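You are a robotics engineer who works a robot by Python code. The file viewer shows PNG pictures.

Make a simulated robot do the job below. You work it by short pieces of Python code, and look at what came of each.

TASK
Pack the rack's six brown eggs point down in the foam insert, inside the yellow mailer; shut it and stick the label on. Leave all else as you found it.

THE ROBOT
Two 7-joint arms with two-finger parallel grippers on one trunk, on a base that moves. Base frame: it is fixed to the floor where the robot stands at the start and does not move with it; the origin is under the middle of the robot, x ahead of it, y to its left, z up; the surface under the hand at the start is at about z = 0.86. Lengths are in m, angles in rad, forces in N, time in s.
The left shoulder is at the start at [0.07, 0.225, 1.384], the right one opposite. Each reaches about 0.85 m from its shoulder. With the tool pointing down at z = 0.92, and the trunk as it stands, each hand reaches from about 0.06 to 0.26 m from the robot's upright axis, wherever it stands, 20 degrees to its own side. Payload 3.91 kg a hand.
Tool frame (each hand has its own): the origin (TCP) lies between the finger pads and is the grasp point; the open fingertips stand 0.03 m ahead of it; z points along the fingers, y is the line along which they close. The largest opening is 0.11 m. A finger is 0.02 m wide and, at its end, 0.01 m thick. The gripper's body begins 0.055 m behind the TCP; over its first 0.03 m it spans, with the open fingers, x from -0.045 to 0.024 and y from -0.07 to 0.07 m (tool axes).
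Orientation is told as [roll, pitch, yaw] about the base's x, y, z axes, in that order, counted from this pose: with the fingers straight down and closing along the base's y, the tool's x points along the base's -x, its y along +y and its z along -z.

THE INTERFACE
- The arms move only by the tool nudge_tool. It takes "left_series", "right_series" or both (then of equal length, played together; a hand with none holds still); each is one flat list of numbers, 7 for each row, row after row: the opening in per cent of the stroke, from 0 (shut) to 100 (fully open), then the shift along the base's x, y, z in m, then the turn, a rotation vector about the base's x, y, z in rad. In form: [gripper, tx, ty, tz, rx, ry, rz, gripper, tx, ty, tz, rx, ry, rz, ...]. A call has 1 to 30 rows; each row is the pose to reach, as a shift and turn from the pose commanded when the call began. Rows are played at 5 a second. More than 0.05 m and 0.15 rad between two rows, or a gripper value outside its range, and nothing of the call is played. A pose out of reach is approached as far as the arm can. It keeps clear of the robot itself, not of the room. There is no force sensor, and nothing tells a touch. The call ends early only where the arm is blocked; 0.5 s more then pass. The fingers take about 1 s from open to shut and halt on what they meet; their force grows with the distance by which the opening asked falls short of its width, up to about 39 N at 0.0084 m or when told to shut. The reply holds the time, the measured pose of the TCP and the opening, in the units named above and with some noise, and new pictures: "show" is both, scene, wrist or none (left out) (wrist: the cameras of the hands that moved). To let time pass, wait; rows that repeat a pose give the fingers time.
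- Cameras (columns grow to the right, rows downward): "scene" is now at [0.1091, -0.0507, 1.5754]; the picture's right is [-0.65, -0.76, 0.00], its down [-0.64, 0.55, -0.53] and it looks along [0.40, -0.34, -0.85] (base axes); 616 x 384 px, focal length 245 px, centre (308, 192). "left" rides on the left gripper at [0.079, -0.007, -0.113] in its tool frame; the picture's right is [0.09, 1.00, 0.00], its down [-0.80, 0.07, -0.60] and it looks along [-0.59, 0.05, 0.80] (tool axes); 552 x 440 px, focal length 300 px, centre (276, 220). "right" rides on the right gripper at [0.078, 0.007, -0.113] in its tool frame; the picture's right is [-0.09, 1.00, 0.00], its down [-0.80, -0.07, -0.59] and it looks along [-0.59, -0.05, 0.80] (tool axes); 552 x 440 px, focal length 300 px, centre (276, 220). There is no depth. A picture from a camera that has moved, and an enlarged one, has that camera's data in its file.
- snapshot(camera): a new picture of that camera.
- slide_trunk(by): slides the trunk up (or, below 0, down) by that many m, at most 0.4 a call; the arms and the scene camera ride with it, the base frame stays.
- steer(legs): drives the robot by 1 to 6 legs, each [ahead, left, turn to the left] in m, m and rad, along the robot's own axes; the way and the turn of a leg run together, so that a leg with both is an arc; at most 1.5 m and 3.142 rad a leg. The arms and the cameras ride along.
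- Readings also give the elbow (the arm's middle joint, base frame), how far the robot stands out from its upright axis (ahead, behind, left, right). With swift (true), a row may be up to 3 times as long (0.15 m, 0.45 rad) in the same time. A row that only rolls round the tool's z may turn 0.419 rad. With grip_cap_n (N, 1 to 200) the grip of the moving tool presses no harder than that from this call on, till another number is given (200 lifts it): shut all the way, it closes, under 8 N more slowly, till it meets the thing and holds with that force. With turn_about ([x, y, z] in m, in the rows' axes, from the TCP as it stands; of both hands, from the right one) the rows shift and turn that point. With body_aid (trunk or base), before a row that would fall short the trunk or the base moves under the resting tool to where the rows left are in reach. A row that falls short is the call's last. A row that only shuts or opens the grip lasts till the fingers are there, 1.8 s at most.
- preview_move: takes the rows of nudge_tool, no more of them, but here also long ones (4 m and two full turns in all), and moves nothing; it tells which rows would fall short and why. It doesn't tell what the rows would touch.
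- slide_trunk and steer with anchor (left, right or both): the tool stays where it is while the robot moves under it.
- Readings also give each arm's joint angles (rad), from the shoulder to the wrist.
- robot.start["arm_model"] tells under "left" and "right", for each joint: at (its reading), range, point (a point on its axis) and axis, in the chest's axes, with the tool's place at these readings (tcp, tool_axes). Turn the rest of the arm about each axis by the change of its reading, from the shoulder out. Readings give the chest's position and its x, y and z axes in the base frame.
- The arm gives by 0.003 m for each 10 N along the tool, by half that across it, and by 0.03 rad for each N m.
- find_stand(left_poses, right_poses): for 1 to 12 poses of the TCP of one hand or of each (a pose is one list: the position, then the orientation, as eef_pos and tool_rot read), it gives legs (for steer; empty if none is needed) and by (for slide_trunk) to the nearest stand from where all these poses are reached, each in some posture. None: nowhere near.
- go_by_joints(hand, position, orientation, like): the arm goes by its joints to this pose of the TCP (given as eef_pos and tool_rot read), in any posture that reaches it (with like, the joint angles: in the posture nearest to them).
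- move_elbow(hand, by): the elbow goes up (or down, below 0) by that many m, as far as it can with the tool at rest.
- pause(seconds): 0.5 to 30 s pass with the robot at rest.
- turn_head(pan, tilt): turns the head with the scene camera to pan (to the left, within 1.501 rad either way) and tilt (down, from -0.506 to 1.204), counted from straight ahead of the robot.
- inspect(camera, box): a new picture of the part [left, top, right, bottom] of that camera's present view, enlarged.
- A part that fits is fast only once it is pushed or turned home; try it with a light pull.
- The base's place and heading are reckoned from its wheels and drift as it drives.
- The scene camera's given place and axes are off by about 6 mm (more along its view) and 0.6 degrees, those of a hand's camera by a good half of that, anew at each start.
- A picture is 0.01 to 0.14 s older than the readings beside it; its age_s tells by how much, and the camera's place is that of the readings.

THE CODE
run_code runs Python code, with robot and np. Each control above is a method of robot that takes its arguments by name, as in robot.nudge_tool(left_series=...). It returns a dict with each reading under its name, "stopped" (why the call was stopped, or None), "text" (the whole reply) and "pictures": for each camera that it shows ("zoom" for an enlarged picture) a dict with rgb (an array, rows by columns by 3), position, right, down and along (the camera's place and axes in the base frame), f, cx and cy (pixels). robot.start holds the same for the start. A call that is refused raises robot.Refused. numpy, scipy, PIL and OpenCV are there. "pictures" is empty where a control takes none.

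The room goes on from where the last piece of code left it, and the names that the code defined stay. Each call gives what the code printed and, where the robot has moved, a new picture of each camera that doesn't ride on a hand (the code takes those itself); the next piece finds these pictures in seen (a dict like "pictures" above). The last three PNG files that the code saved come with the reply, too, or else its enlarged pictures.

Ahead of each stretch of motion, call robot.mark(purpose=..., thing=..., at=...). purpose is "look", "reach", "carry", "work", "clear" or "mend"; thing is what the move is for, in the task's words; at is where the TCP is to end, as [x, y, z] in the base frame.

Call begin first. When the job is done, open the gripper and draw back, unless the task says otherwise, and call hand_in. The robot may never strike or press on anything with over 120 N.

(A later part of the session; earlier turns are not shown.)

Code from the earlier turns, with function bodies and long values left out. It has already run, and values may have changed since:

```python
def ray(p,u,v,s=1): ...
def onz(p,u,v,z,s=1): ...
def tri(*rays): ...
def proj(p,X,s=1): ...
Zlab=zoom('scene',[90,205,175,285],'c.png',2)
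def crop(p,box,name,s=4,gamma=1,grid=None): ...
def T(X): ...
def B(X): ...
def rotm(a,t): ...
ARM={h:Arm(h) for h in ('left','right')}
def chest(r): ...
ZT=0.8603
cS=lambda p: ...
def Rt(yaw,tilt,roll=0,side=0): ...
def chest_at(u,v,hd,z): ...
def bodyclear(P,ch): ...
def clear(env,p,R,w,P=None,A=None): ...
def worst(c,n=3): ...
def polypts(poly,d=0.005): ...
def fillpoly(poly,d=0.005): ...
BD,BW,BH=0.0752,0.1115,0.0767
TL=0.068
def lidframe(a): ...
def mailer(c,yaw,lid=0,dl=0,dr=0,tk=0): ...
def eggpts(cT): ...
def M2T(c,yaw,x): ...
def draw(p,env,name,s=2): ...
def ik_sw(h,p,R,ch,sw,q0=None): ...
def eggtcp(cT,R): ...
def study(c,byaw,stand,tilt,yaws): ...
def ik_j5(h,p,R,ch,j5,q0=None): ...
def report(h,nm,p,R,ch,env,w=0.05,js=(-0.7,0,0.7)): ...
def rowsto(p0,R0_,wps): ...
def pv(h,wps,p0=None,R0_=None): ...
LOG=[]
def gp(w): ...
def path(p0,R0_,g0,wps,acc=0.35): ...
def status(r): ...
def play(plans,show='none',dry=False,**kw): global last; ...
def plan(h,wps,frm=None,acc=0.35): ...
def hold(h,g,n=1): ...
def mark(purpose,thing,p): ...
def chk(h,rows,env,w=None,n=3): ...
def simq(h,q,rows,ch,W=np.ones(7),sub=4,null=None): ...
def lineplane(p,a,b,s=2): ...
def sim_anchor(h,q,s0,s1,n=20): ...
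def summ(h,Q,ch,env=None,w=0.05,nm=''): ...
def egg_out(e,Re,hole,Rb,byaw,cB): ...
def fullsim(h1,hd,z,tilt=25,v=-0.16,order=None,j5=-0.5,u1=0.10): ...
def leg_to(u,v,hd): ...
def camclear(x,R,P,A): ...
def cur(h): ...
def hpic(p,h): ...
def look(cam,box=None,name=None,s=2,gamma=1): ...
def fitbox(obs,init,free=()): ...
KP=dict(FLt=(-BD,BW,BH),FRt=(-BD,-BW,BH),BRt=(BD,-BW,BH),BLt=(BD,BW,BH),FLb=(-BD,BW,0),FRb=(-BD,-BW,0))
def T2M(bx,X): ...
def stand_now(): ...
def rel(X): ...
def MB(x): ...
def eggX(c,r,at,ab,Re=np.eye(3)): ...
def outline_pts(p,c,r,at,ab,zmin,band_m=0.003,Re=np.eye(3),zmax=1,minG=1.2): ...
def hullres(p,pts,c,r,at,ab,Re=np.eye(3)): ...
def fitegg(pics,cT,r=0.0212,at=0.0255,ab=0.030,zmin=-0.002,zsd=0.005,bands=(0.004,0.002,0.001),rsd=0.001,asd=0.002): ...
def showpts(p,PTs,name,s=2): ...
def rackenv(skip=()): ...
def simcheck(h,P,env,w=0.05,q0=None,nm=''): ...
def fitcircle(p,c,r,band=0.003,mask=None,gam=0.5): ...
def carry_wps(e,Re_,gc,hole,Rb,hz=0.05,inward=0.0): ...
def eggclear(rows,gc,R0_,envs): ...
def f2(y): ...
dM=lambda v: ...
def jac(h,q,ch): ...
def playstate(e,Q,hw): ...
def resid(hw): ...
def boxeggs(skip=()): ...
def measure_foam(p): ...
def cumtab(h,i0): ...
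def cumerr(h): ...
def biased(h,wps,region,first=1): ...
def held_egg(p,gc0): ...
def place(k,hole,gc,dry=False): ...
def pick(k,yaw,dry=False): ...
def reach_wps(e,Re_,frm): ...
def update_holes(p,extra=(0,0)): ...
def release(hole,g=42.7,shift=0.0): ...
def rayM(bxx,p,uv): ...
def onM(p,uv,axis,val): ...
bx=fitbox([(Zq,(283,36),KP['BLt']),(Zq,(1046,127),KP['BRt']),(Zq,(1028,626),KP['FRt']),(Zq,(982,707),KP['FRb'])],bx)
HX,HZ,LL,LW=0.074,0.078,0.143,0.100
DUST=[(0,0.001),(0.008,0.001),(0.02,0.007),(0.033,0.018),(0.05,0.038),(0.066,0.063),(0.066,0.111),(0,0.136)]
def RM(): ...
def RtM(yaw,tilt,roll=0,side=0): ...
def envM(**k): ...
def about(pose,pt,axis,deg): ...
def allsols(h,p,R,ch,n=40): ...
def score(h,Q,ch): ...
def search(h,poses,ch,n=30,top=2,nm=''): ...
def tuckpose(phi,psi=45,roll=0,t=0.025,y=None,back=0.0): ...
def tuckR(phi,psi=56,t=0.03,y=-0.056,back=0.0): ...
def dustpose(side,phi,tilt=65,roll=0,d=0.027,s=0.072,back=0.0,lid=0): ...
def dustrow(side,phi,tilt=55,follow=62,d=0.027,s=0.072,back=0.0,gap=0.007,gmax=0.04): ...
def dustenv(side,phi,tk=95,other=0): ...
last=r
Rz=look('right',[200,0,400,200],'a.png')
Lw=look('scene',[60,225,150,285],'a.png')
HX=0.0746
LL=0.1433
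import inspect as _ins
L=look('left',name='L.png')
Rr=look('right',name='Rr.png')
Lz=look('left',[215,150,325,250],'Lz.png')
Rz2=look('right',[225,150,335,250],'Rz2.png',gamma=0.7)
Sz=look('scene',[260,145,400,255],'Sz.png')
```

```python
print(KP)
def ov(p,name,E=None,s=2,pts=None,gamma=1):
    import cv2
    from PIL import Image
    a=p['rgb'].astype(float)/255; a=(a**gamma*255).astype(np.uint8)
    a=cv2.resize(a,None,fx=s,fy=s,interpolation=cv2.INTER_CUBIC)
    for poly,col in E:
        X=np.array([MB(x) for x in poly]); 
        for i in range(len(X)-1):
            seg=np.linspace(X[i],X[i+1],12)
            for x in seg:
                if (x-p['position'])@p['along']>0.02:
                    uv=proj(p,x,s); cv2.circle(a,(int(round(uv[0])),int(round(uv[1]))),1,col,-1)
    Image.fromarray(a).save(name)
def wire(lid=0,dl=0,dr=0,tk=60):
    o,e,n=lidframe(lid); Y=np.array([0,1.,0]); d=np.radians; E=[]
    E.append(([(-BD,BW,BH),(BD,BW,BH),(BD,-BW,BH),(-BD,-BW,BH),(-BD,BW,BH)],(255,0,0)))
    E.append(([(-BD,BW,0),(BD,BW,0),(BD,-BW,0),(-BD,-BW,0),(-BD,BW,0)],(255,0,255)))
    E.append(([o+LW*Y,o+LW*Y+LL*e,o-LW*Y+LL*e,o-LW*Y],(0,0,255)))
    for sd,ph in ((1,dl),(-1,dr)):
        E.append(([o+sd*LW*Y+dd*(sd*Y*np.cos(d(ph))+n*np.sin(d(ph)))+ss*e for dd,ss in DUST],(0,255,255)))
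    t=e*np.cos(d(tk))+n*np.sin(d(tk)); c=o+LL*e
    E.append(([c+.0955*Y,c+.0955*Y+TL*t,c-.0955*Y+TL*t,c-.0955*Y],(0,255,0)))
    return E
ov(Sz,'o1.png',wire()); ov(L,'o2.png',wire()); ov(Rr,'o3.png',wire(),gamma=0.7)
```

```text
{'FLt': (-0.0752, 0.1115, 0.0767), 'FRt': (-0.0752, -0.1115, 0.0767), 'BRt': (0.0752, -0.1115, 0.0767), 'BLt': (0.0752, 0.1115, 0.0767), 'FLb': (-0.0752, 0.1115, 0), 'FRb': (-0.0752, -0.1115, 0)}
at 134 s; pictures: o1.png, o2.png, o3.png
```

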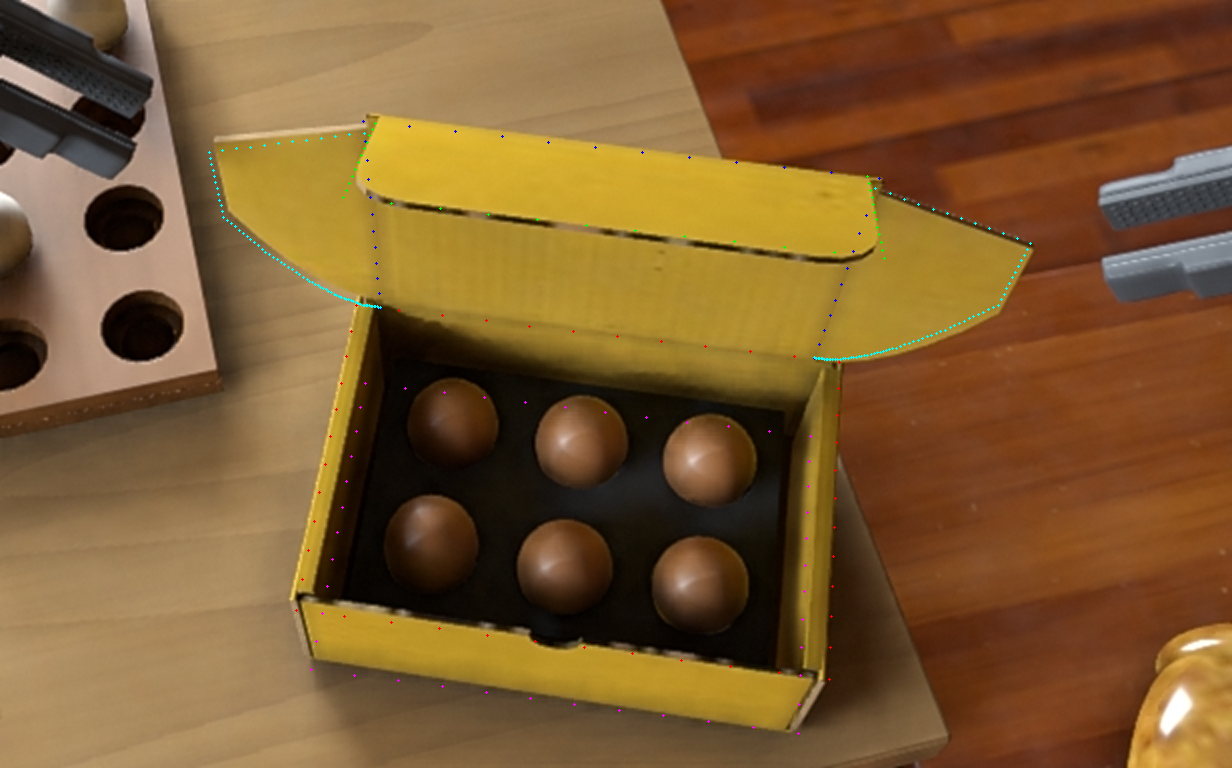

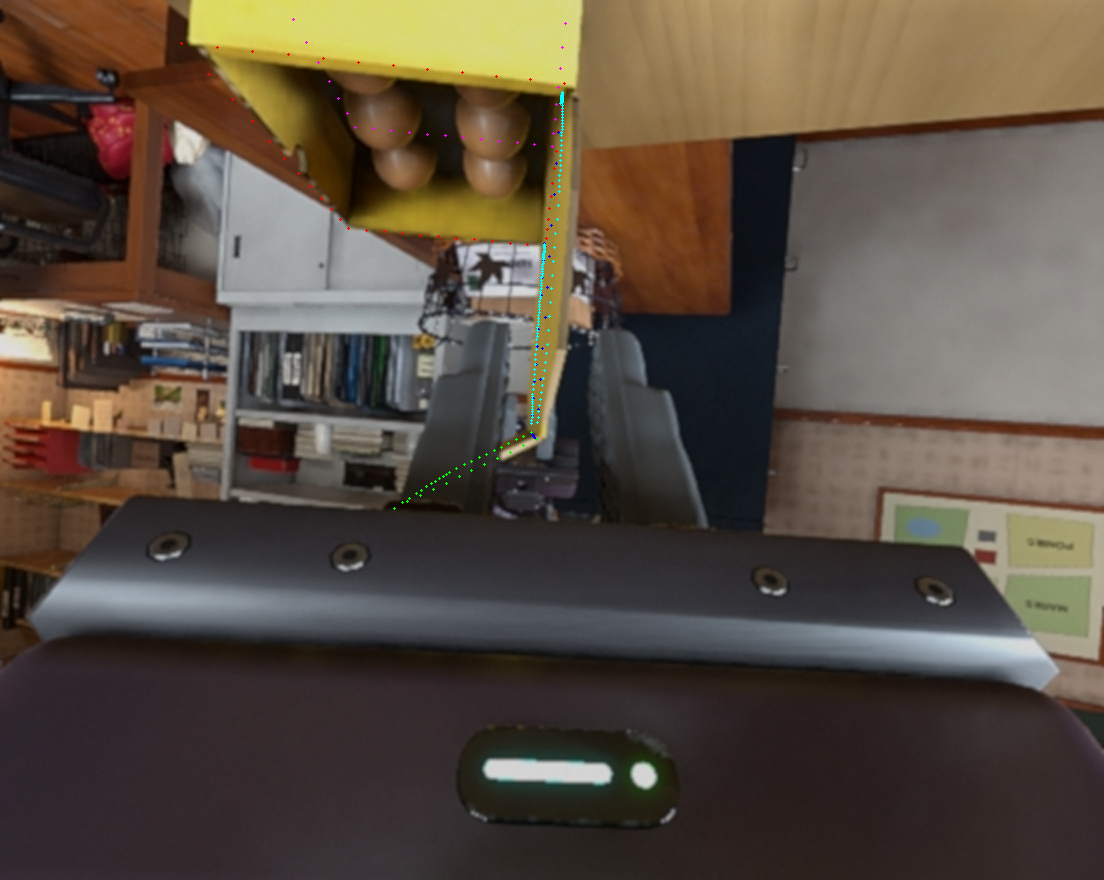

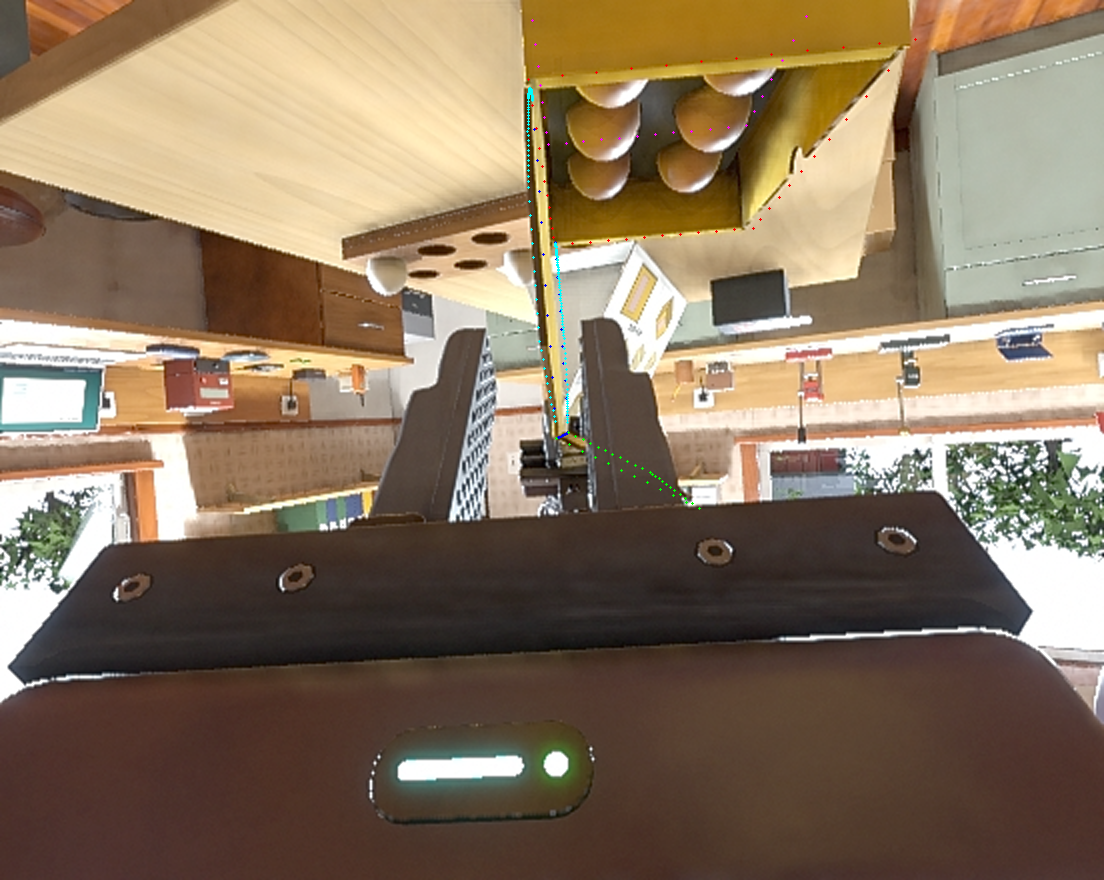

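```python
obs=[(Lz,(647,221),(HX,0.166,HZ+0.111)),(Lz,(571,541),(HX,0.1,HZ+0.136)),(Lz,(565,606),(HX,0.1,HZ+LL)),
     (Rz2,(480,203),(HX,-0.166,HZ+0.111)),(Rz2,(528,537),(HX,-0.1,HZ+0.136)),(Rz2,(535,604),(HX,-0.1,HZ+LL)),
     (L,(190,41),(-BD,BW,BH)),(L,(578,82),(BD,BW,BH)),(Rr,(526,80),(BD,-BW,BH)),(Rr,(910,41),(-BD,-BW,BH)),
     (Sz,(216,140),(HX,0.166,HZ+0.111)),(Sz,(1033,247),(HX,-0.166,HZ+0.111)),(Sz,(292,598),(-BD,BW,BH)),(Sz,(826,680),(-BD,-BW,BH))]
bxn=fitbox([(p,np.array(u,float),np.array(X)) for p,u,X in obs],bx)
bxh=fitbox([(p,np.array(u,float),np.array(X)) for p,u,X in obs[:10]],bx)
print(bx)
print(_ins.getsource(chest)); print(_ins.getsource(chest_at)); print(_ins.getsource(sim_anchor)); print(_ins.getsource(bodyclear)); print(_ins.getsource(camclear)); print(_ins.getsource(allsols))
print(ARM['left'].rng.T, ARM['right'].rng.T)
print('chest in M',T2M(bx,T(np.array(last['chest position']))))
```

```text
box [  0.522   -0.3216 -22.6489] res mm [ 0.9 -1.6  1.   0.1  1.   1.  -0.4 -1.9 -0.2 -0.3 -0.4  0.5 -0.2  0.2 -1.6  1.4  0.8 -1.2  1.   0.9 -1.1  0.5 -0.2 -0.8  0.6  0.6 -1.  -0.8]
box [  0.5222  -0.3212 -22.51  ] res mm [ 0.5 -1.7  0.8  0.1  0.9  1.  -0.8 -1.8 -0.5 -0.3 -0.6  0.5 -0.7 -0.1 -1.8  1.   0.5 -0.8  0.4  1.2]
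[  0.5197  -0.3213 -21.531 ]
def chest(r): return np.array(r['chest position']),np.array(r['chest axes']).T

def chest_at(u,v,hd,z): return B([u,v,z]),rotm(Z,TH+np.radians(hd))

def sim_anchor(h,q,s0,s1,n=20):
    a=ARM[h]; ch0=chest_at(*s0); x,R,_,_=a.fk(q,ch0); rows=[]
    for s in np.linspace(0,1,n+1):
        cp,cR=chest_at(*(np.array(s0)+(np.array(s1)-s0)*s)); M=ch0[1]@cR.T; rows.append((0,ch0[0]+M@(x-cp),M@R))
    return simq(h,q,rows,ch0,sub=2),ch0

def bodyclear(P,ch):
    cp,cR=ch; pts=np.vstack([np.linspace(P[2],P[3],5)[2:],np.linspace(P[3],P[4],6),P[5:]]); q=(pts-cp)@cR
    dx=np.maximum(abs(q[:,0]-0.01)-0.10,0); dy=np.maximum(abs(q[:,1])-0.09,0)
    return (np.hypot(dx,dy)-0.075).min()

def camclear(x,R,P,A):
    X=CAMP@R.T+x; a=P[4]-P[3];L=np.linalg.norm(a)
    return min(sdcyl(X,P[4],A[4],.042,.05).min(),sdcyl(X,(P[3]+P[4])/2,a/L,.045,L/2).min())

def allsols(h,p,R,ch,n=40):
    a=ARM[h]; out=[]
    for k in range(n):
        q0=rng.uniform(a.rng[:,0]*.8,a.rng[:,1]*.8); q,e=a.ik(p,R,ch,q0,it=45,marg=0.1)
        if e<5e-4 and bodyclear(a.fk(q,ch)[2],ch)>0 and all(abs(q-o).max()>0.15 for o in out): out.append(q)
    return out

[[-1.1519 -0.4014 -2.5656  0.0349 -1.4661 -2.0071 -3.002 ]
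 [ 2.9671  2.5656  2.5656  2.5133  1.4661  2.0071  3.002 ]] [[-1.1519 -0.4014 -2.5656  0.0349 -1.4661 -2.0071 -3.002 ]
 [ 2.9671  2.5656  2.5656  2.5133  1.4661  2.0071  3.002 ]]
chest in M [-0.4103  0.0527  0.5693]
at 134 s; pictures: none, as the robot has not moved
```

```python
bx=np.array([0.5221,-0.3213,-22.58])
ch=chest(last)
def seqA(side,tilt,d=0.027,s=0.085,amax=45,slip=0.0,phimax=92,sd=0):
    rows=[dustpose(side,0,tilt,0,d,s,b) for b in (0.08,0.04,0)]
    rows+=[dustpose(side,ph,tilt,0,d,s) for ph in np.linspace(0,phimax,9)[1:]]
    rows+=[dustpose(side,phimax,tilt-slip*a,0,d,s,0,a) for a in np.linspace(0,amax,6)[1:]]
    return rows
for dz in (0,-0.1,-0.2):
  print('dz',dz)
  for tilt,slip in ((35,0),(45,0),(55,0),(45,1),(55,1)):
    for h,side in (('left',1),('right',-1)):
        chz=(ch[0]+[0,0,dz],ch[1])
        q=np.array(last[h+'_joint angles']); 
        if dz:
            x,R,_,_=ARM[h].fk(q,ch); q=simq(h,q,[(0,x-np.array([0,0,dz])*k,R) for k in np.linspace(0,1,6)],ch)[-1]
        Q=simq(h,q,[(0,*cur(h))]+[(0,*p) for p in seqA(side,tilt,slip=slip)],chz)
        print(tilt,slip,h,'fold',score(h,Q[:11],chz)[1],np.round(Q[10],2),'| lid',score(h,Q[10:],chz)[1],np.round(Q[-1],2))
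```

```text
dz 0
35 0 left fold j5 0.27 body 0.170 cam 0.078 dq 0.29 sw 84->64 [ 0.61  0.75 -1.05  2.   -1.03 -1.18  2.22] | lid j3 -0.46 body 0.045 cam 0.072 dq 0.77 sw 64->157 [ 1.31 -0.11 -3.02  1.76  0.52 -1.91  2.55]
35 0 right fold j5 0.35 body 0.171 cam 0.083 dq 0.32 sw 94->69 [ 0.89  0.57 -1.34  1.88 -1.12 -1.12  2.43] | lid j3 -0.22 body 0.051 cam 0.083 dq 0.52 sw 69->135 [ 1.3  -0.08 -2.79  1.72  0.04 -1.83  2.77]
45 0 left fold j5 0.36 body 0.124 cam 0.034 dq 0.27 sw 86->74 [ 0.54  0.87 -1.36  2.08  0.29 -1.24  1.23] | lid j5 -0.60 body 0.001 cam 0.018 dq 0.77 sw 74->95 [ 0.6   0.24 -2.4   1.19  2.06 -0.82  0.67]
45 0 right fold j4 0.49 body 0.136 cam 0.051 dq 0.24 sw 95->74 [ 0.76  0.7  -1.5   1.99 -0.05 -1.27  1.55] | lid j3 -0.59 body 0.041 cam 0.051 dq 0.70 sw 74->163 [ 1.19 -0.34 -3.16  1.51  0.73 -2.02  2.37]
55 0 left fold j5 0.42 body 0.055 cam 0.030 dq 0.45 sw 89->50 [ 0.22  0.68 -1.25  2.    1.05 -0.95  0.42] | lid j5 -0.12 body -0.035 cam 0.030 dq 0.30 sw 50->28 [ 0.08  0.31 -1.45  1.14  1.59  0.07  0.77]
55 0 right fold j5 0.42 body 0.064 cam 0.023 dq 0.46 sw 97->65 [ 0.59  0.59 -1.63  1.9   1.04 -1.09  0.61] | lid j5 -0.27 body -0.029 cam 0.023 dq 0.33 sw 65->54 [ 0.32  0.18 -1.9   0.95  1.73 -0.27  0.83]
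45 1 left fold j5 0.36 body 0.124 cam 0.034 dq 0.27 sw 86->74 [ 0.54  0.87 -1.36  2.08  0.29 -1.24  1.23] | lid j4 0.42 body 0.083 cam 0.032 dq 0.12 sw 74->86 [ 0.73  0.84 -1.85  2.05  0.74 -1.18  1.14]
45 1 right fold j4 0.49 body 0.136 cam 0.051 dq 0.24 sw 95->74 [ 0.76  0.7  -1.5   1.99 -0.05 -1.27  1.55] | lid j4 0.49 body 0.098 cam 0.051 dq 0.11 sw 74->88 [ 0.98  0.67 -1.99  2.    0.28 -1.26  1.63]
55 1 left fold j5 0.42 body 0.055 cam 0.030 dq 0.45 sw 89->50 [ 0.22  0.68 -1.25  2.    1.05 -0.95  0.42] | lid j5 0.32 body 0.013 cam 0.030 dq 0.04 sw 50->44 [ 0.12  0.69 -1.35  1.96  1.14 -0.79  0.46]
55 1 right fold j5 0.42 body 0.064 cam 0.023 dq 0.46 sw 97->65 [ 0.59  0.59 -1.63  1.9   1.04 -1.09  0.61] | lid j5 0.25 body 0.016 cam 0.023 dq 0.07 sw 65->61 [ 0.51  0.58 -1.76  1.86  1.21 -0.97  0.6 ]
dz -0.1
35 0 left fold j5 -0.22 body 0.170 cam 0.090 dq 0.47 sw 78->72 [ 1.12  0.69 -1.25  2.11 -1.68 -0.89  3.  ] | lid j7 -2.36 body -0.003 cam 0.042 dq 0.96 sw 72->134 [ 1.28 -0.48 -2.96  1.87 -2.32 -0.85  5.36]
35 0 right fold j5 -0.06 body 0.176 cam 0.093 dq 0.40 sw 90->83 [ 1.37  0.51 -1.52  2.01 -1.53 -0.8   3.02] | lid j7 -2.17 body 0.009 cam 0.049 dq 0.92 sw 83->130 [ 1.32 -0.56 -2.88  1.78 -2.25 -0.93  5.18]
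45 0 left fold j5 -0.44 body 0.140 cam 0.082 dq 0.91 sw 80->57 [ 0.78  0.6  -0.99  2.14 -1.91 -1.28  3.04] | lid j6 -0.52 body 0.036 cam 0.051 dq 0.28 sw 57->67 [ 0.65  0.57 -1.65  1.84 -1.63 -2.53  3.49]
45 0 right fold j5 -0.24 body 0.147 cam 0.087 dq 0.68 sw 90->68 [ 1.05  0.49 -1.3   2.04 -1.7  -1.18  3.02] | lid j5 -0.46 body 0.041 cam 0.073 dq 0.90 sw 68->100 [ 1.2   0.24 -2.3   1.88 -0.93 -2.15  3.22]
55 0 left fold j4 0.18 body 0.083 cam 0.009 dq 0.98 sw 83->92 [ 1.07  0.79 -1.99  2.23  1.28 -1.4   0.65] | lid j3 -0.76 body 0.033 cam 0.009 dq 0.93 sw 92->-169 [ 1.38 -0.5  -3.33  1.81  0.92 -2.37  2.42]
55 0 right fold j4 0.26 body 0.110 cam 0.033 dq 0.29 sw 91->84 [ 1.03  0.75 -1.74  2.19  0.34 -1.42  1.34] | lid j3 -0.43 body 0.039 cam 0.033 dq 0.69 sw 84->158 [ 1.43 -0.32 -3.    1.79  0.4  -2.19  2.59]
45 1 left fold j5 -0.44 body 0.140 cam 0.082 dq 0.91 sw 80->57 [ 0.78  0.6  -0.99  2.14 -1.91 -1.28  3.04] | lid j5 -0.62 body 0.097 cam 0.089 dq 0.22 sw 57->60 [ 0.52  0.56 -0.96  2.19 -2.09 -1.5   3.22]
45 1 right fold j5 -0.24 body 0.147 cam 0.087 dq 0.68 sw 90->68 [ 1.05  0.49 -1.3   2.04 -1.7  -1.18  3.02] | lid j5 -0.33 body 0.102 cam 0.101 dq 0.12 sw 68->68 [ 0.96  0.53 -1.43  2.13 -1.64 -1.32  3.09]
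55 1 left fold j4 0.18 body 0.083 cam 0.009 dq 0.98 sw 83->92 [ 1.07  0.79 -1.99  2.23  1.28 -1.4   0.65] | lid j3 -0.24 body 0.072 cam 0.006 dq 0.27 sw 92->137 [ 1.59  0.35 -2.8   2.25  1.41 -1.55  1.32]
55 1 right fold j4 0.26 body 0.110 cam 0.033 dq 0.29 sw 91->84 [ 1.03  0.75 -1.74  2.19  0.34 -1.42  1.34] | lid j3 0.24 body 0.078 cam 0.033 dq 0.13 sw 84->105 [ 1.41  0.59 -2.32  2.23  0.44 -1.47  1.75]
dz -0.2
35 0 left fold j5 -0.36 body 0.164 cam 0.089 dq 0.37 sw 71->79 [ 1.46  0.67 -1.26  2.2  -1.83 -0.54  3.16] | lid j7 -2.40 body -0.007 cam 0.050 dq 0.72 sw 79->125 [ 1.57 -0.38 -2.7   2.24 -2.47 -0.74  5.41]
35 0 right fold j5 -0.15 body 0.163 cam 0.095 dq 0.34 sw 86->92 [ 1.7   0.49 -1.52  2.09 -1.62 -0.46  3.15] | lid j7 -2.15 body 0.003 cam 0.063 dq 0.59 sw 92->128 [ 1.69 -0.54 -2.61  2.15 -2.26 -0.78  5.15]
45 0 left fold j5 -0.47 body 0.138 cam 0.095 dq 0.53 sw 73->77 [ 1.38  0.64 -1.28  2.28 -1.94 -0.77  3.33] | lid j7 -2.54 body -0.024 cam 0.047 dq 0.71 sw 77->135 [ 1.43 -0.48 -2.87  2.1  -2.53 -0.63  5.54]
45 0 right fold j7 -0.29 body 0.140 cam 0.096 dq 0.46 sw 85->90 [ 1.61  0.47 -1.51  2.17 -1.72 -0.71  3.29] | lid j7 -2.32 body -0.015 cam 0.053 dq 0.61 sw 90->139 [ 1.54 -0.67 -2.82  2.01 -2.35 -0.68  5.32]
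55 0 left fold j5 -0.74 body 0.115 cam 0.089 dq 1.05 sw 76->76 [ 1.3   0.55 -1.35  2.31 -2.2  -1.02  3.66] | lid j7 -2.61 body -0.027 cam 0.050 dq 0.71 sw 76->141 [ 1.3  -0.51 -3.01  1.93 -2.59 -0.56  5.61]
55 0 right fold j7 -0.54 body 0.121 cam 0.092 dq 0.82 sw 85->83 [ 1.45  0.4  -1.49  2.2  -1.99 -1.    3.54] | lid j7 -2.42 body -0.019 cam 0.051 dq 0.62 sw 83->146 [ 1.36 -0.7  -3.01  1.84 -2.44 -0.62  5.42]
45 1 left fold j5 -0.47 body 0.138 cam 0.095 dq 0.53 sw 73->77 [ 1.38  0.64 -1.28  2.28 -1.94 -0.77  3.33] | lid j7 -0.65 body 0.094 cam 0.098 dq 0.08 sw 77->80 [ 1.35  0.6  -1.46  2.42 -2.03 -0.87  3.65]
45 1 right fold j7 -0.29 body 0.140 cam 0.096 dq 0.46 sw 85->90 [ 1.61  0.47 -1.51  2.17 -1.72 -0.71  3.29] | lid j7 -0.57 body 0.097 cam 0.107 dq 0.07 sw 90->92 [ 1.57  0.42 -1.65  2.31 -1.79 -0.81  3.57]
55 1 left fold j5 -0.74 body 0.115 cam 0.089 dq 1.05 sw 76->76 [ 1.3   0.55 -1.35  2.31 -2.2  -1.02  3.66] | lid j7 -1.28 body 0.058 cam 0.086 dq 0.13 sw 76->87 [ 1.43  0.4  -1.8   2.42 -2.36 -1.03  4.29]
55 1 right fold j7 -0.54 body 0.121 cam 0.092 dq 0.82 sw 85->83 [ 1.45  0.4  -1.49  2.2  -1.99 -1.    3.54] | lid j7 -1.04 body 0.067 cam 0.096 dq 0.11 sw 83->91 [ 1.5   0.26 -1.79  2.3  -2.14 -1.02  4.04]
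at 134 s; pictures: none, as the robot has not moved
```

```python
print(stand_now())
def evalA(h,side,tilt,d,s,amax,q0,chz,slip=0,verbose=True):
    pre=[dustpose(side,0,tilt,0,d,s,b) for b in (0.05,0)]
    fold=[dustpose(side,ph,tilt,0,d,s) for ph in np.linspace(0,93,13)[1:]]
    lid=[dustpose(side,93,tilt-slip*a,0,d,s,0,a) for a in np.linspace(0,amax,8)[1:]]
    x,R,_,_=ARM[h].fk(q0,chz)
    Q=simq(h,q0,[(0,x,R)]+[(0,*p) for p in pre+fold+lid],chz)
    return Q
for back in (0,0.05,0.1,0.15):
  for tilt in (40,45):
    for h,side in (('left',1),('right',-1)):
        sh=-ch[1][:,0]*back; chz=(ch[0]+sh,ch[1]); q=np.array(last[h+'_joint angles'])
        if back:
            x,R,_,_=ARM[h].fk(q,ch); q=simq(h,q,[(0,x-sh*k,R) for k in np.linspace(0,1,6)],ch)[-1]
        Q=evalA(h,side,tilt,0.032,0.06,35,q,chz)
        print(back,tilt,h,'fold',score(h,Q[:14],chz)[1],np.round(Q[13],2),'| a25',score(h,Q[12:19],chz)[1],'| a35',score(h,Q[12:],chz)[1],np.round(Q[-1],2))
```

```text
(np.float64(0.10427887482948145), np.float64(-0.1615562325145562), np.float64(-25.286426193837908), 1.4296)
0 40 left fold j5 0.40 body 0.156 cam 0.055 dq 0.15 sw 87->74 [ 0.5   0.82 -1.22  2.01 -0.12 -1.24  1.52] | a25 j3 -0.42 body 0.073 cam 0.038 dq 0.43 sw 74->162 | a35 j3 -0.69 body 0.054 cam 0.038 dq 0.43 sw 74->-177 [ 1.24 -0.25 -3.26  1.61  1.38 -1.92  1.93]
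0 40 right fold j4 0.56 body 0.161 cam 0.067 dq 0.15 sw 96->75 [ 0.71  0.66 -1.38  1.91 -0.38 -1.23  1.79] | a25 j3 -0.14 body 0.080 cam 0.065 dq 0.34 sw 75->138 | a35 j3 -0.34 body 0.061 cam 0.065 dq 0.34 sw 75->152 [ 1.31 -0.1  -2.91  1.66  0.66 -1.7   2.28]
0 45 left fold j5 0.44 body 0.126 cam 0.037 dq 0.23 sw 88->74 [ 0.49  0.8  -1.4   2.    0.51 -1.2   1.05] | a25 j5 -0.11 body 0.015 cam 0.025 dq 0.35 sw 74->77 | a35 j5 -0.22 body -0.001 cam 0.025 dq 0.35 sw 74->73 [ 0.52  0.44 -2.04  1.44  1.69 -0.68  0.71]
0 45 right fold j4 0.54 body 0.132 cam 0.048 dq 0.16 sw 97->77 [ 0.72  0.68 -1.56  1.92  0.2  -1.24  1.38] | a25 j3 -0.39 body 0.072 cam 0.040 dq 0.34 sw 77->156 | a35 j3 -0.65 body 0.056 cam 0.040 dq 0.34 sw 77->174 [ 1.18 -0.32 -3.22  1.46  1.3  -1.9   1.89]
0.05 40 left fold j5 0.36 body 0.198 cam 0.063 dq 0.16 sw 87->71 [ 0.56  0.74 -1.14  1.86 -0.35 -1.17  1.64] | a25 j3 0.09 body 0.109 cam 0.037 dq 0.34 sw 71->124 | a35 j5 -0.27 body 0.092 cam 0.021 dq 0.34 sw 71->137 [ 1.    0.21 -2.68  1.38  1.74 -1.33  1.06]
0.05 40 right fold j5 0.56 body 0.181 cam 0.073 dq 0.15 sw 99->75 [ 0.78  0.59 -1.34  1.75 -0.51 -1.14  1.85] | a25 j3 0.01 body 0.128 cam 0.065 dq 0.27 sw 75->129 | a35 j3 -0.29 body 0.111 cam 0.064 dq 0.27 sw 75->151 [ 1.28 -0.   -2.85  1.53  0.87 -1.54  2.01]
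0.05 45 left fold j5 0.38 body 0.174 cam 0.047 dq 0.18 sw 88->71 [ 0.51  0.75 -1.24  1.88  0.15 -1.16  1.27] | a25 j5 0.08 body 0.069 cam 0.033 dq 0.31 sw 71->92 | a35 j5 -0.10 body 0.051 cam 0.033 dq 0.31 sw 71->91 [ 0.64  0.42 -2.09  1.36  1.57 -0.8   0.85]
0.05 45 right fold j5 0.59 body 0.175 cam 0.057 dq 0.17 sw 99->75 [ 0.73  0.62 -1.42  1.79 -0.07 -1.16  1.51] | a25 j3 -0.01 body 0.107 cam 0.040 dq 0.27 sw 75->129 | a35 j3 -0.36 body 0.093 cam 0.025 dq 0.27 sw 75->153 [ 1.04 -0.06 -2.92  1.22  1.66 -1.54  1.29]
0.1 40 left fold j5 0.33 body 0.190 cam 0.066 dq 0.23 sw 91->68 [ 0.64  0.65 -1.1   1.69 -0.44 -1.1   1.66] | a25 j3 0.42 body 0.144 cam 0.046 dq 0.29 sw 68->107 | a35 j5 0.16 body 0.124 cam 0.041 dq 0.29 sw 68->118 [ 0.94  0.39 -2.34  1.38  1.31 -1.08  1.21]
0.1 40 right fold j5 0.56 body 0.168 cam 0.075 dq 0.23 sw 107->74 [ 0.84  0.52 -1.31  1.58 -0.54 -1.04  1.82] | a25 j3 0.27 body 0.158 cam 0.062 dq 0.25 sw 74->115 | a35 j3 -0.04 body 0.131 cam 0.058 dq 0.25 sw 74->135 [ 1.15  0.17 -2.61  1.37  0.99 -1.28  1.68]
0.1 45 left fold j5 0.35 body 0.189 cam 0.052 dq 0.26 sw 93->67 [ 0.55  0.66 -1.14  1.73 -0.05 -1.1   1.34] | a25 j5 0.33 body 0.118 cam 0.041 dq 0.27 sw 67->92 | a35 j5 0.10 body 0.098 cam 0.041 dq 0.27 sw 67->94 [ 0.68  0.42 -2.    1.28  1.37 -0.79  0.99]
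0.1 45 right fold j4 0.54 body 0.167 cam 0.062 dq 0.26 sw 108->72 [ 0.75  0.55 -1.33  1.63 -0.19 -1.08  1.53] | a25 j3 0.33 body 0.138 cam 0.048 dq 0.25 sw 72->110 | a35 j3 0.16 body 0.122 cam 0.044 dq 0.25 sw 72->119 [ 0.93  0.21 -2.41  1.2   1.3  -1.08  1.28]
0.15 40 left fold j4 -1.34 body 0.017 cam 0.100 dq 0.44 sw 119->-125 [ 1.49 -0.8  -0.84 -1.28 -0.17  0.17  1.11] | a25 j4 -1.37 body 0.003 cam 0.093 dq 0.17 sw -125->-143 | a35 j4 -1.37 body 0.003 cam 0.090 dq 0.17 sw -125->-151 [ 1.   -0.71 -0.74 -1.06  0.93  0.49  1.39]
0.15 40 right fold j3 -0.35 body 0.106 cam 0.051 dq 0.40 sw -42->144 [ 1.69  0.06 -2.5   1.39 -0.54 -0.42  2.96] | a25 j3 -0.09 body 0.118 cam 0.103 dq 0.17 sw 144->144 | a35 j3 -0.17 body 0.108 cam 0.103 dq 0.17 sw 144->147 [ 1.4  -0.09 -2.73  1.33 -0.33 -1.26  3.09]
0.15 45 left fold j4 -1.37 body 0.020 cam 0.100 dq 0.47 sw 121->-132 [ 1.52 -0.77 -0.69 -1.31  0.01  0.23  1.06] | a25 j4 -1.37 body 0.013 cam 0.093 dq 0.16 sw -132->-153 | a35 j4 -1.37 body 0.013 cam 0.090 dq 0.16 sw -132->-160 [ 0.97 -0.62 -0.62 -0.95  1.06  0.58  1.32]
0.15 45 right fold j4 -1.26 body -0.049 cam 0.063 dq 0.28 sw -45->-82 [ 0.7  -0.93 -2.1  -1.19 -0.35  0.28  1.8 ] | a25 j4 -1.27 body -0.075 cam 0.081 dq 0.17 sw -82->-96 | a35 j4 -1.27 body -0.075 cam 0.081 dq 0.17 sw -82->-96 [ 0.34 -0.73 -2.03 -0.95  0.69 -0.08  1.96]
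at 134 s; pictures: none, as the robot has not moved
```

```python
def sv(p,name,s=2,gamma=1,box=None): crop(p,box or [0,0,p['rgb'].shape[1],p['rgb'].shape[0]],name,s,gamma)
sv(Zlab,'a.png'); sv(Lw,'b.png'); sv(Rz,'c.png',gamma=0.8)
for n in ('Zlab','Lw','Rz','R5','R7'):
    p=globals()[n]; print(n,T(np.array(p['position'])),p['f'])
```

```text
Zlab [ 0.1194 -0.0149  1.5754] 1174.4
Lw [ 0.2254 -0.1999  1.6193] 1565.8
Rz [ 0.4732 -0.6122  1.1735] 659.9
R5 [ 0.4732 -0.6122  1.1735] 299.9
R7 [ 0.4478 -0.6739  1.0762] 299.9
at 134 s; pictures: a.png, b.png, c.png
```

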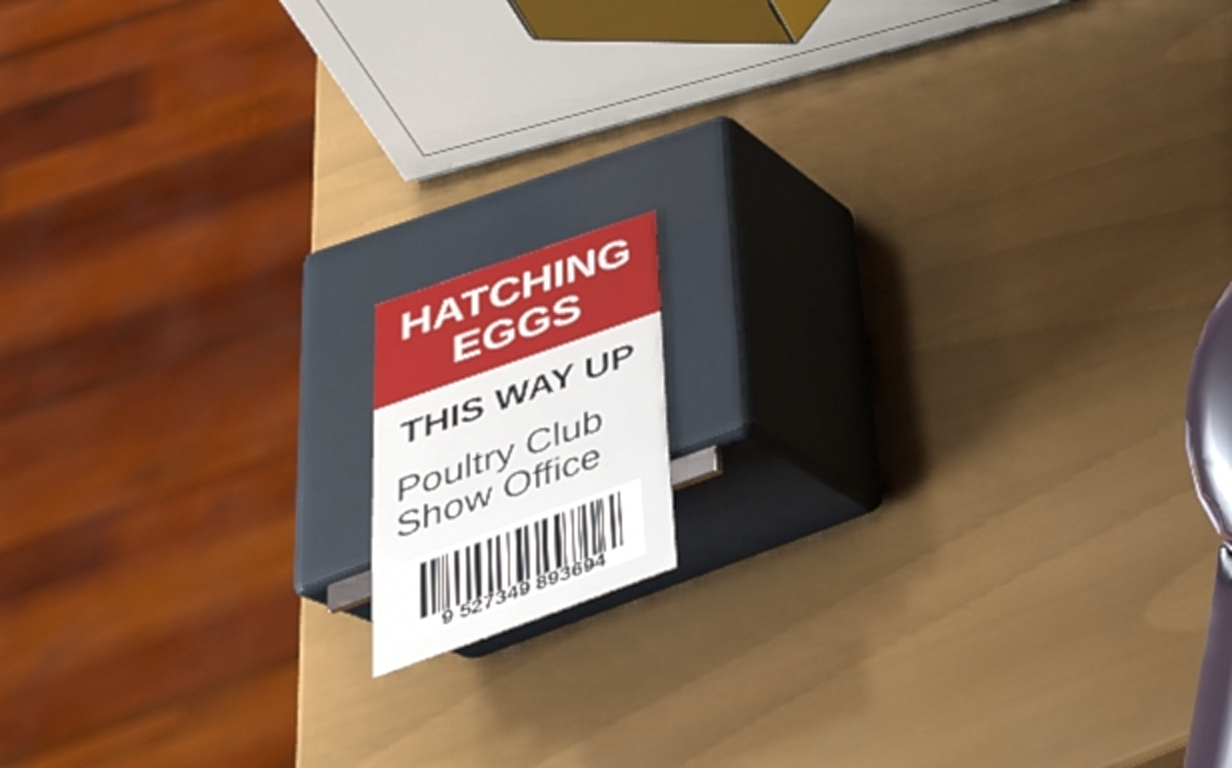

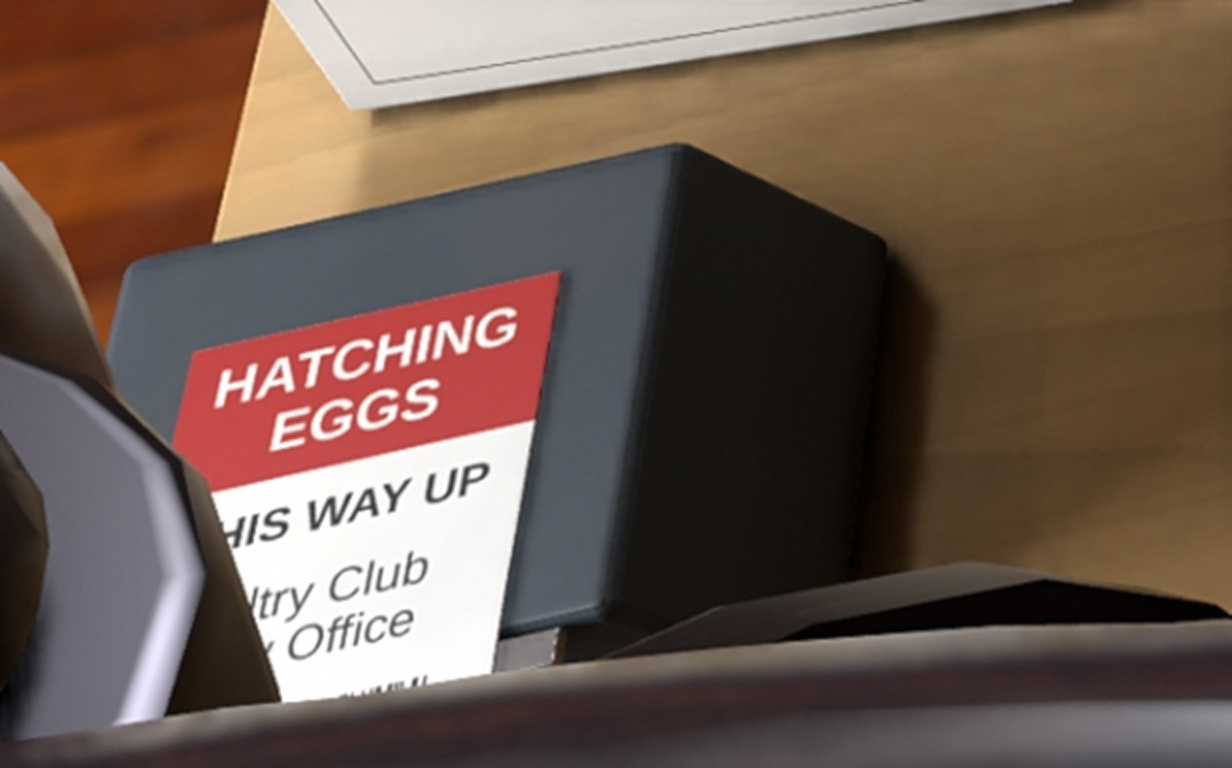

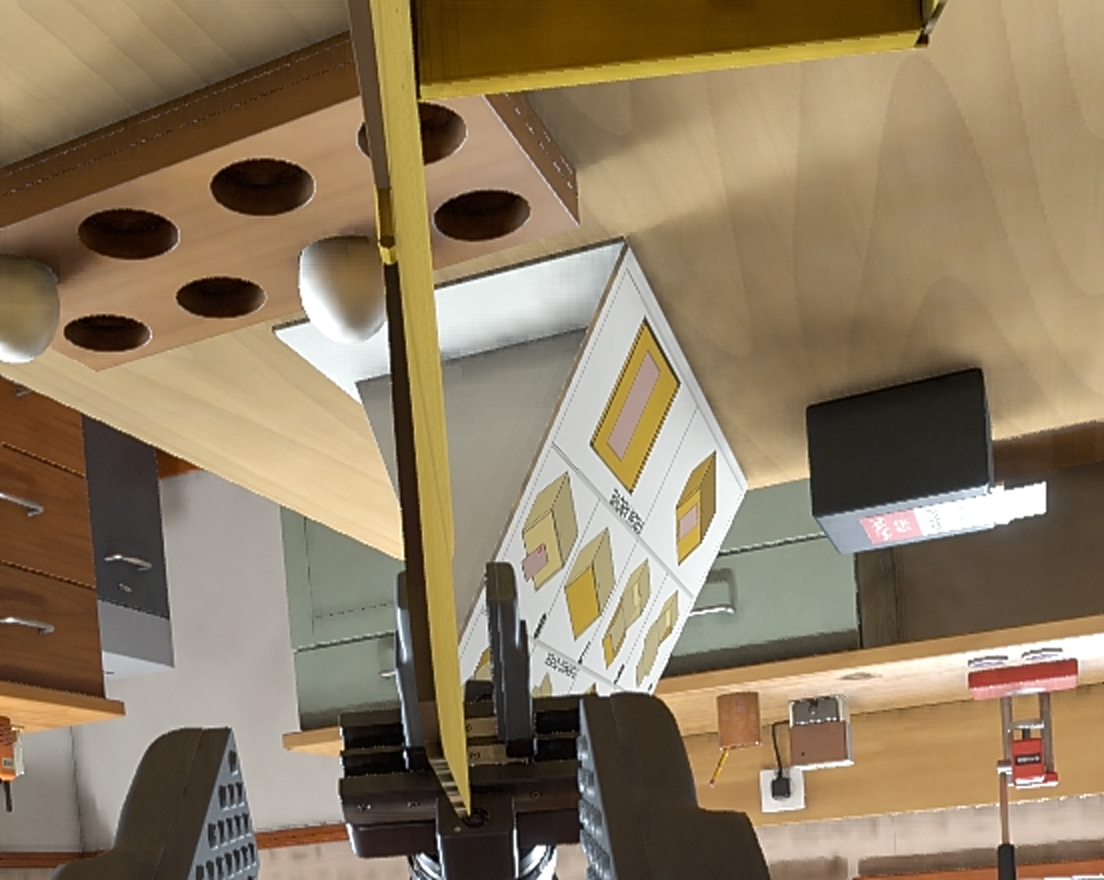

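```python
Rl=look('right',[335,115,427,188],'Rl.png')
Sl=look('scene',[45,225,148,289],'Sl.png')
```

```text
at 134 s; pictures: Rl.png, Sl.png
```

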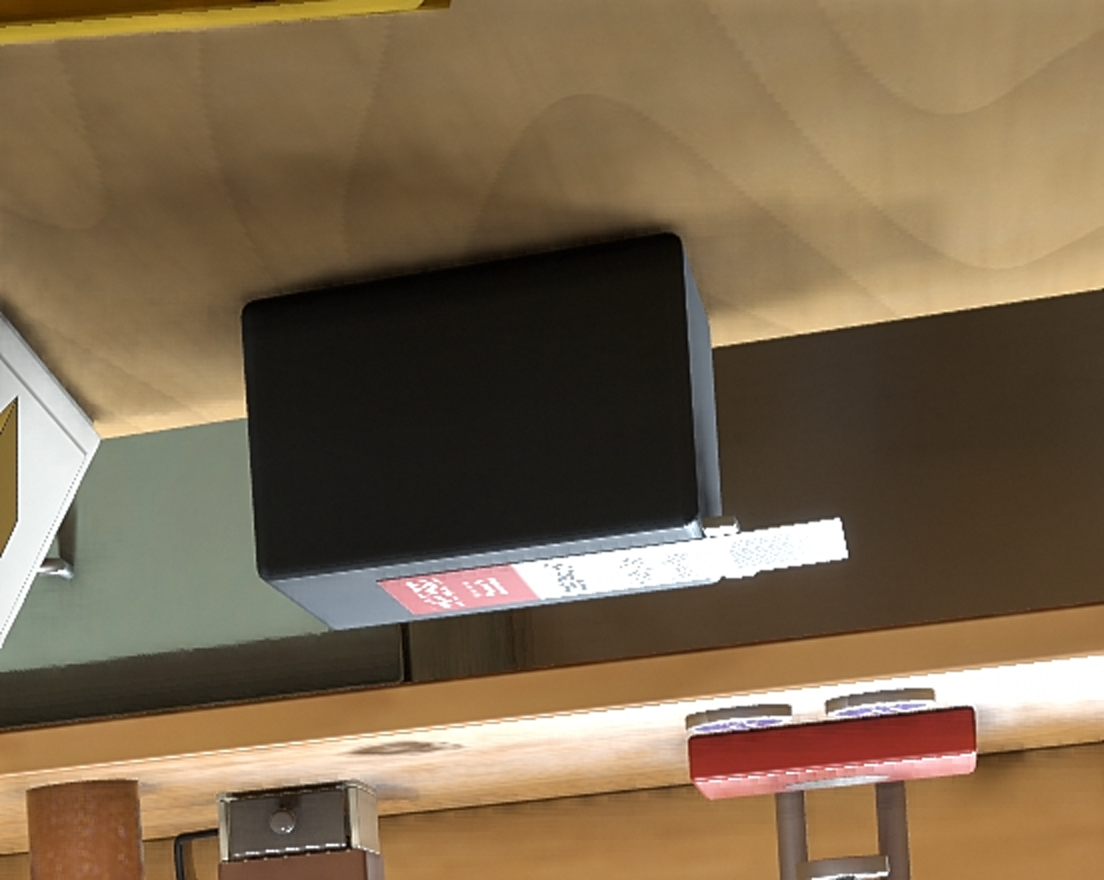

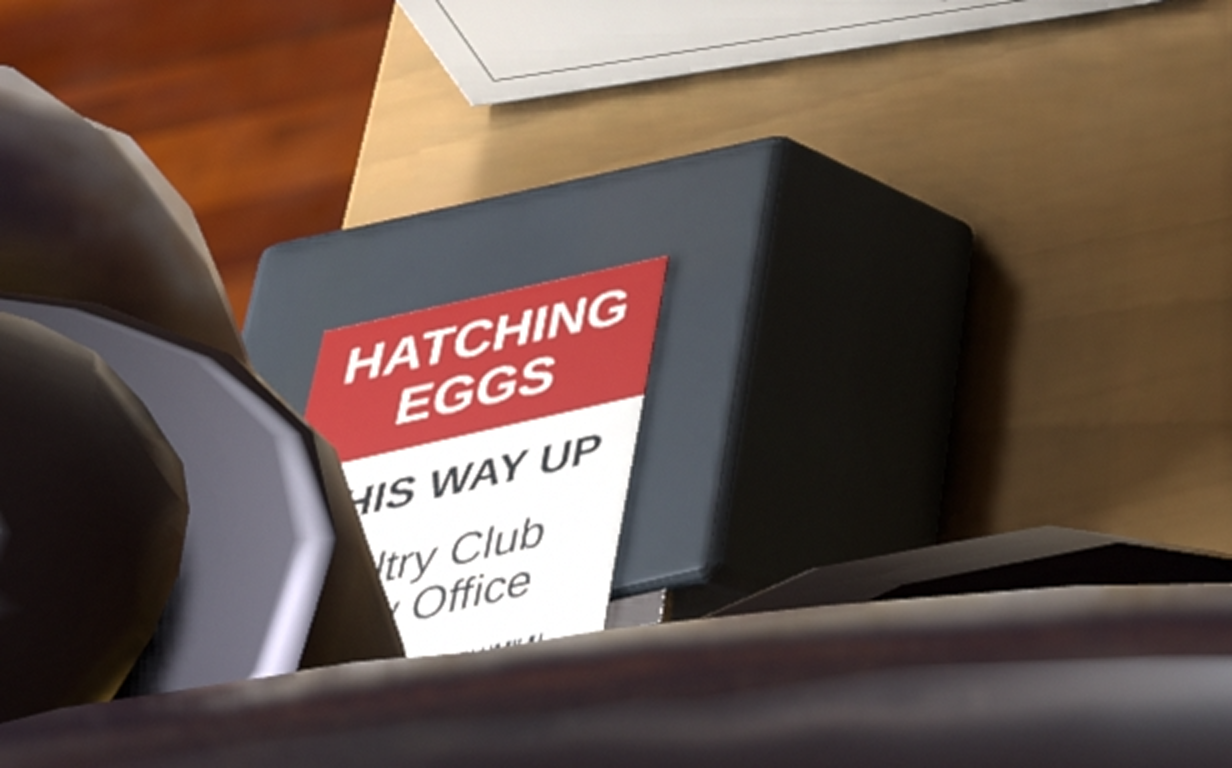

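```python
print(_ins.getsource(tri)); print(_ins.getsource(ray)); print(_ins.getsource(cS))
def tri2(*obs):
    A=np.zeros((3,3)); b=np.zeros(3); rs=[]
    for p,uv in obs:
        d=np.array(p['along'])+np.array(p['right'])*((uv[0]+.5)/2-.5-p['cx'])/p['f']+np.array(p['down'])*((uv[1]+.5)/2-.5-p['cy'])/p['f']; d/=np.linalg.norm(d)
        M=np.eye(3)-np.outer(d,d); A+=M; b+=M@p['position']; rs.append((M,p['position']))
    X=np.linalg.solve(A,b); return X,[round(float(np.linalg.norm(M@(X-o))),4) for M,o in rs]
for nm,a,b in (('far right',(667,256),(378,582)),('far left',(325,331),(412,615)),('red right',(643,395),(512,564)),('disp far right top',(783,138),(259,579)),('disp near right top',(713,578),(700,522))):
    X,e=tri2((Sl,a),(Rl,b)); print(nm,T(X),e)
Zl=cS(Zlab)
for z in (0.93,0.935,0.94):
    print(z,[np.round(T(onz(Zl,uv,z,2))[:2],4) for uv in ((657,210),(375,304),(373,677),(677,568))])
    print('   R',[np.round(T(onz(Rl,uv,z,2))[:2],4) for uv in ((378,582),(412,615),(848,557),(842,518))])
```

```text
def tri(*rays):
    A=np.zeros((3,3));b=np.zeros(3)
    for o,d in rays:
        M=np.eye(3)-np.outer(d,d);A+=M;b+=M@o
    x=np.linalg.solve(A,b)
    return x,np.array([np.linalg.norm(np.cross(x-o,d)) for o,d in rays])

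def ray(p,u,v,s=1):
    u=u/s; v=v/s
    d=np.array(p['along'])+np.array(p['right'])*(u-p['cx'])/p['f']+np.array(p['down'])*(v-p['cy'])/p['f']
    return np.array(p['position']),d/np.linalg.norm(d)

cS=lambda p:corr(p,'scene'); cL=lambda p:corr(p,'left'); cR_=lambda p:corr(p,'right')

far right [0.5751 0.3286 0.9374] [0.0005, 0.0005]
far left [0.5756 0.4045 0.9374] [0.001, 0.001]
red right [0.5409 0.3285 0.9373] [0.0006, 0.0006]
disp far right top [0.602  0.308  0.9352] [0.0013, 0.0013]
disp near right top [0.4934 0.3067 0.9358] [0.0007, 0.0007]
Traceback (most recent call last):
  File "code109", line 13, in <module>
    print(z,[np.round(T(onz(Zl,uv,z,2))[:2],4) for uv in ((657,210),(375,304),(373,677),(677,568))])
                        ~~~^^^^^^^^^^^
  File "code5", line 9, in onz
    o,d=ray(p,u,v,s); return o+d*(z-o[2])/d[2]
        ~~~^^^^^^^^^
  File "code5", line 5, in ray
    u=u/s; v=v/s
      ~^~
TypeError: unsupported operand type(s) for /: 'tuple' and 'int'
at 134 s; pictures: none, as the robot has not moved
```

```python
z=0.9374
print([np.round(T(onz(Zl,*uv,z,2))[:2],4) for uv in ((657,210),(375,304),(373,677),(677,568))])
print('   R',[np.round(T(onz(Rl,*uv,z,2))[:2],4) for uv in ((378,582),(412,615),(848,557),(842,518))])
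print('peel bar',T(onz(Zl,716,447,0.936,2)),T(onz(Zl,718,468,0.936,2)))
print('table edges in M:',[np.round(T2M(bx,np.array([u,v,ZT])),3) for u,v in ((0.39,-0.461),(0.39,0),(0.99,-0.461))])
```

```text
[array([0.5716, 0.3294]), array([0.5715, 0.4061]), array([0.457 , 0.4043]), array([0.4567, 0.3283])]
   R [array([0.5759, 0.3317]), array([0.5769, 0.4087]), array([0.4615, 0.4003]), array([0.4614, 0.3234])]
peel bar [0.4892 0.3175 0.936 ] [0.4826 0.3173 0.936 ]
table edges in M: [array([-0.01 , -0.002,  0.   ]), array([-0.308,  0.349,  0.   ]), array([0.447, 0.386, 0.   ])]
at 134 s; pictures: none, as the robot has not moved
```

```python
print('table edges in M:',[np.round(T2M(bx,B([u,v,ZT])),3) for u,v in ((0.39,-0.461),(0.39,0),(0.99,-0.461))], 'chest',T2M(bx,np.array(last['chest position'])))
LABZ=0.9374
def labpick(psi=0,roll=90,bite=0.014,back=0.0,up=0.0,dv=0):
    R=Rt(psi,90,roll); tip=B([0.461+bite,0.3665+dv,LABZ+up]); return tip-R[:,2]*(0.03+back),R
def labplace(psi=0,roll=90,bite=0.014,back=0.0,up=0.0,pitch=7,dv=0):
    R=rotm(dM([0,1,0]),np.radians(pitch))@RtM(psi,90,roll); tip=MB([-0.057+bite,-0.0195+dv,0.0795+0.0125+up]); return tip-R[:,2]*(0.03+back),R
import time; t0=time.time()
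for st in ((0.104,-0.162,-25.3,1.429),(0.014,-0.119,-25.3,1.429),(0.014,-0.119,-25.3,1.33),(0.014,-0.119,-25.3,1.23)):
    chz=chest_at(*st); print('STAND',st)
    for roll in (90,-90):
        search('left',[labpick(0,roll,back=b) for b in (0.06,0.03,0)]+[labpick(0,roll,up=0.04,back=0.02)],chz,n=14,top=1,nm=f' pick {roll}')
        search('left',[labplace(0,roll,up=u) for u in (0.06,0.03,0)]+[labplace(0,roll,back=0.04)],chz,n=14,top=1,nm=f' place {roll}')
print(time.time()-t0)
```

```text
table edges in M: [array([-0.068, -0.18 ,  0.   ]), array([-0.245,  0.246,  0.   ]), array([0.486, 0.051, 0.   ])] chest [-0.4385 -0.012   0.5693]
STAND (0.104, -0.162, -25.3, 1.429)
 pick 90 left 0.38 j5 0.38 body 0.123 cam 0.042 dq 0.24 sw 85->72 [-0.72  0.27  1.    0.68 -0.98  1.25 -1.77] [-0.67  0.14  1.27  0.96 -1.08  0.93 -1.73]
 place 90 left none
 pick -90 left 0.32 j1 0.32 body 0.106 cam 0.038 dq 0.21 sw 94->85 [-0.8   0.18  0.87  0.89 -0.45  1.25  1.83] [-0.83  0.12  0.98  1.14 -0.49  1.06  1.87]
 place -90 left none
STAND (0.014, -0.119, -25.3, 1.429)
 pick 90 left 0.25 j5 0.25 body 0.102 cam 0.056 dq 0.27 sw 52->41 [-0.47  0.15  1.34  0.83 -1.21  0.77 -1.96] [-0.38  0.06  1.47  1.09 -1.18  0.55 -1.82]
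 place 90 left 0.01 j5 0.10 body -0.004 cam 0.078 dq 0.16 sw 29->27 [ 0.24  0.18 -1.42  1.35  1.33 -0.32 -1.17] [ 0.16  0.11 -1.45  1.15  1.36 -0.22 -1.04]
 pick -90 left 0.43 j1 0.43 body 0.095 cam 0.048 dq 0.22 sw 82->72 [-0.71  0.13  0.85  1.1  -0.36  1.01  1.86] [-0.72  0.11  0.91  1.29 -0.37  0.85  1.91]
 place -90 left 0.01 j3 0.01 body 0.091 cam 0.048 dq 0.13 sw 117->121 [ 1.25 -0.02 -2.43  1.53 -0.44 -1.74 -1.83] [ 1.09 -0.11 -2.52  1.38 -0.4  -1.78 -1.79]
STAND (0.014, -0.119, -25.3, 1.33)
 pick 90 left 0.34 j2 0.34 body 0.059 cam 0.085 dq 0.15 sw 69->60 [-0.77 -0.07  1.14  1.52 -0.64  0.76 -1.3 ] [-0.73 -0.06  1.18  1.64 -0.62  0.62 -1.21]
 place 90 left 0.03 j5 0.06 body -0.001 cam 0.082 dq 0.11 sw 25->25 [ 0.24  0.23 -1.34  1.72  1.36 -0.4  -1.5 ] [ 0.15  0.22 -1.41  1.6   1.4  -0.28 -1.38]
 pick -90 left 0.34 j2 0.34 body 0.060 cam 0.059 dq 0.15 sw 71->62 [-0.79 -0.06  1.11  1.52 -0.58  0.77  1.87] [-0.76 -0.05  1.15  1.65 -0.58  0.63  1.95]
 place -90 left 0.12 j3 0.12 body 0.101 cam 0.058 dq 0.11 sw 116->120 [ 1.46  0.13 -2.33  1.86 -0.23 -1.79 -2.16] [ 1.33  0.03 -2.43  1.77 -0.2  -1.87 -2.08]
STAND (0.014, -0.119, -25.3, 1.23)
 pick 90 left 0.23 j2 0.23 body 0.035 cam 0.095 dq 0.12 sw 61->53 [-0.78 -0.18  1.35  1.84 -0.75  0.59 -1.13] [-0.73 -0.12  1.38  1.93 -0.73  0.46 -1.03]
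 place 90 left 0.08 j6 0.08 body 0.101 cam -0.009 dq 0.12 sw 101->108 [ 1.48  0.35 -2.01  2.09 -0.41 -1.81  0.82] [ 1.41  0.23 -2.16  2.04 -0.39 -1.93  0.95]
 pick -90 left 0.24 j2 0.24 body 0.042 cam 0.059 dq 0.12 sw 67->60 [-0.87 -0.16  1.26  1.85 -0.6   0.63  2.08] [-0.83 -0.1   1.3   1.94 -0.59  0.49  2.18]
 place -90 left 0.06 j3 0.06 body 0.101 cam 0.075 dq 0.12 sw 126->131 [ 1.72  0.18 -2.38  2.08  0.42 -1.81 -2.76] [ 1.64  0.01 -2.51  2.04  0.42 -1.93 -2.6 ]
6.232350826263428
at 134 s; pictures: none, as the robot has not moved
```

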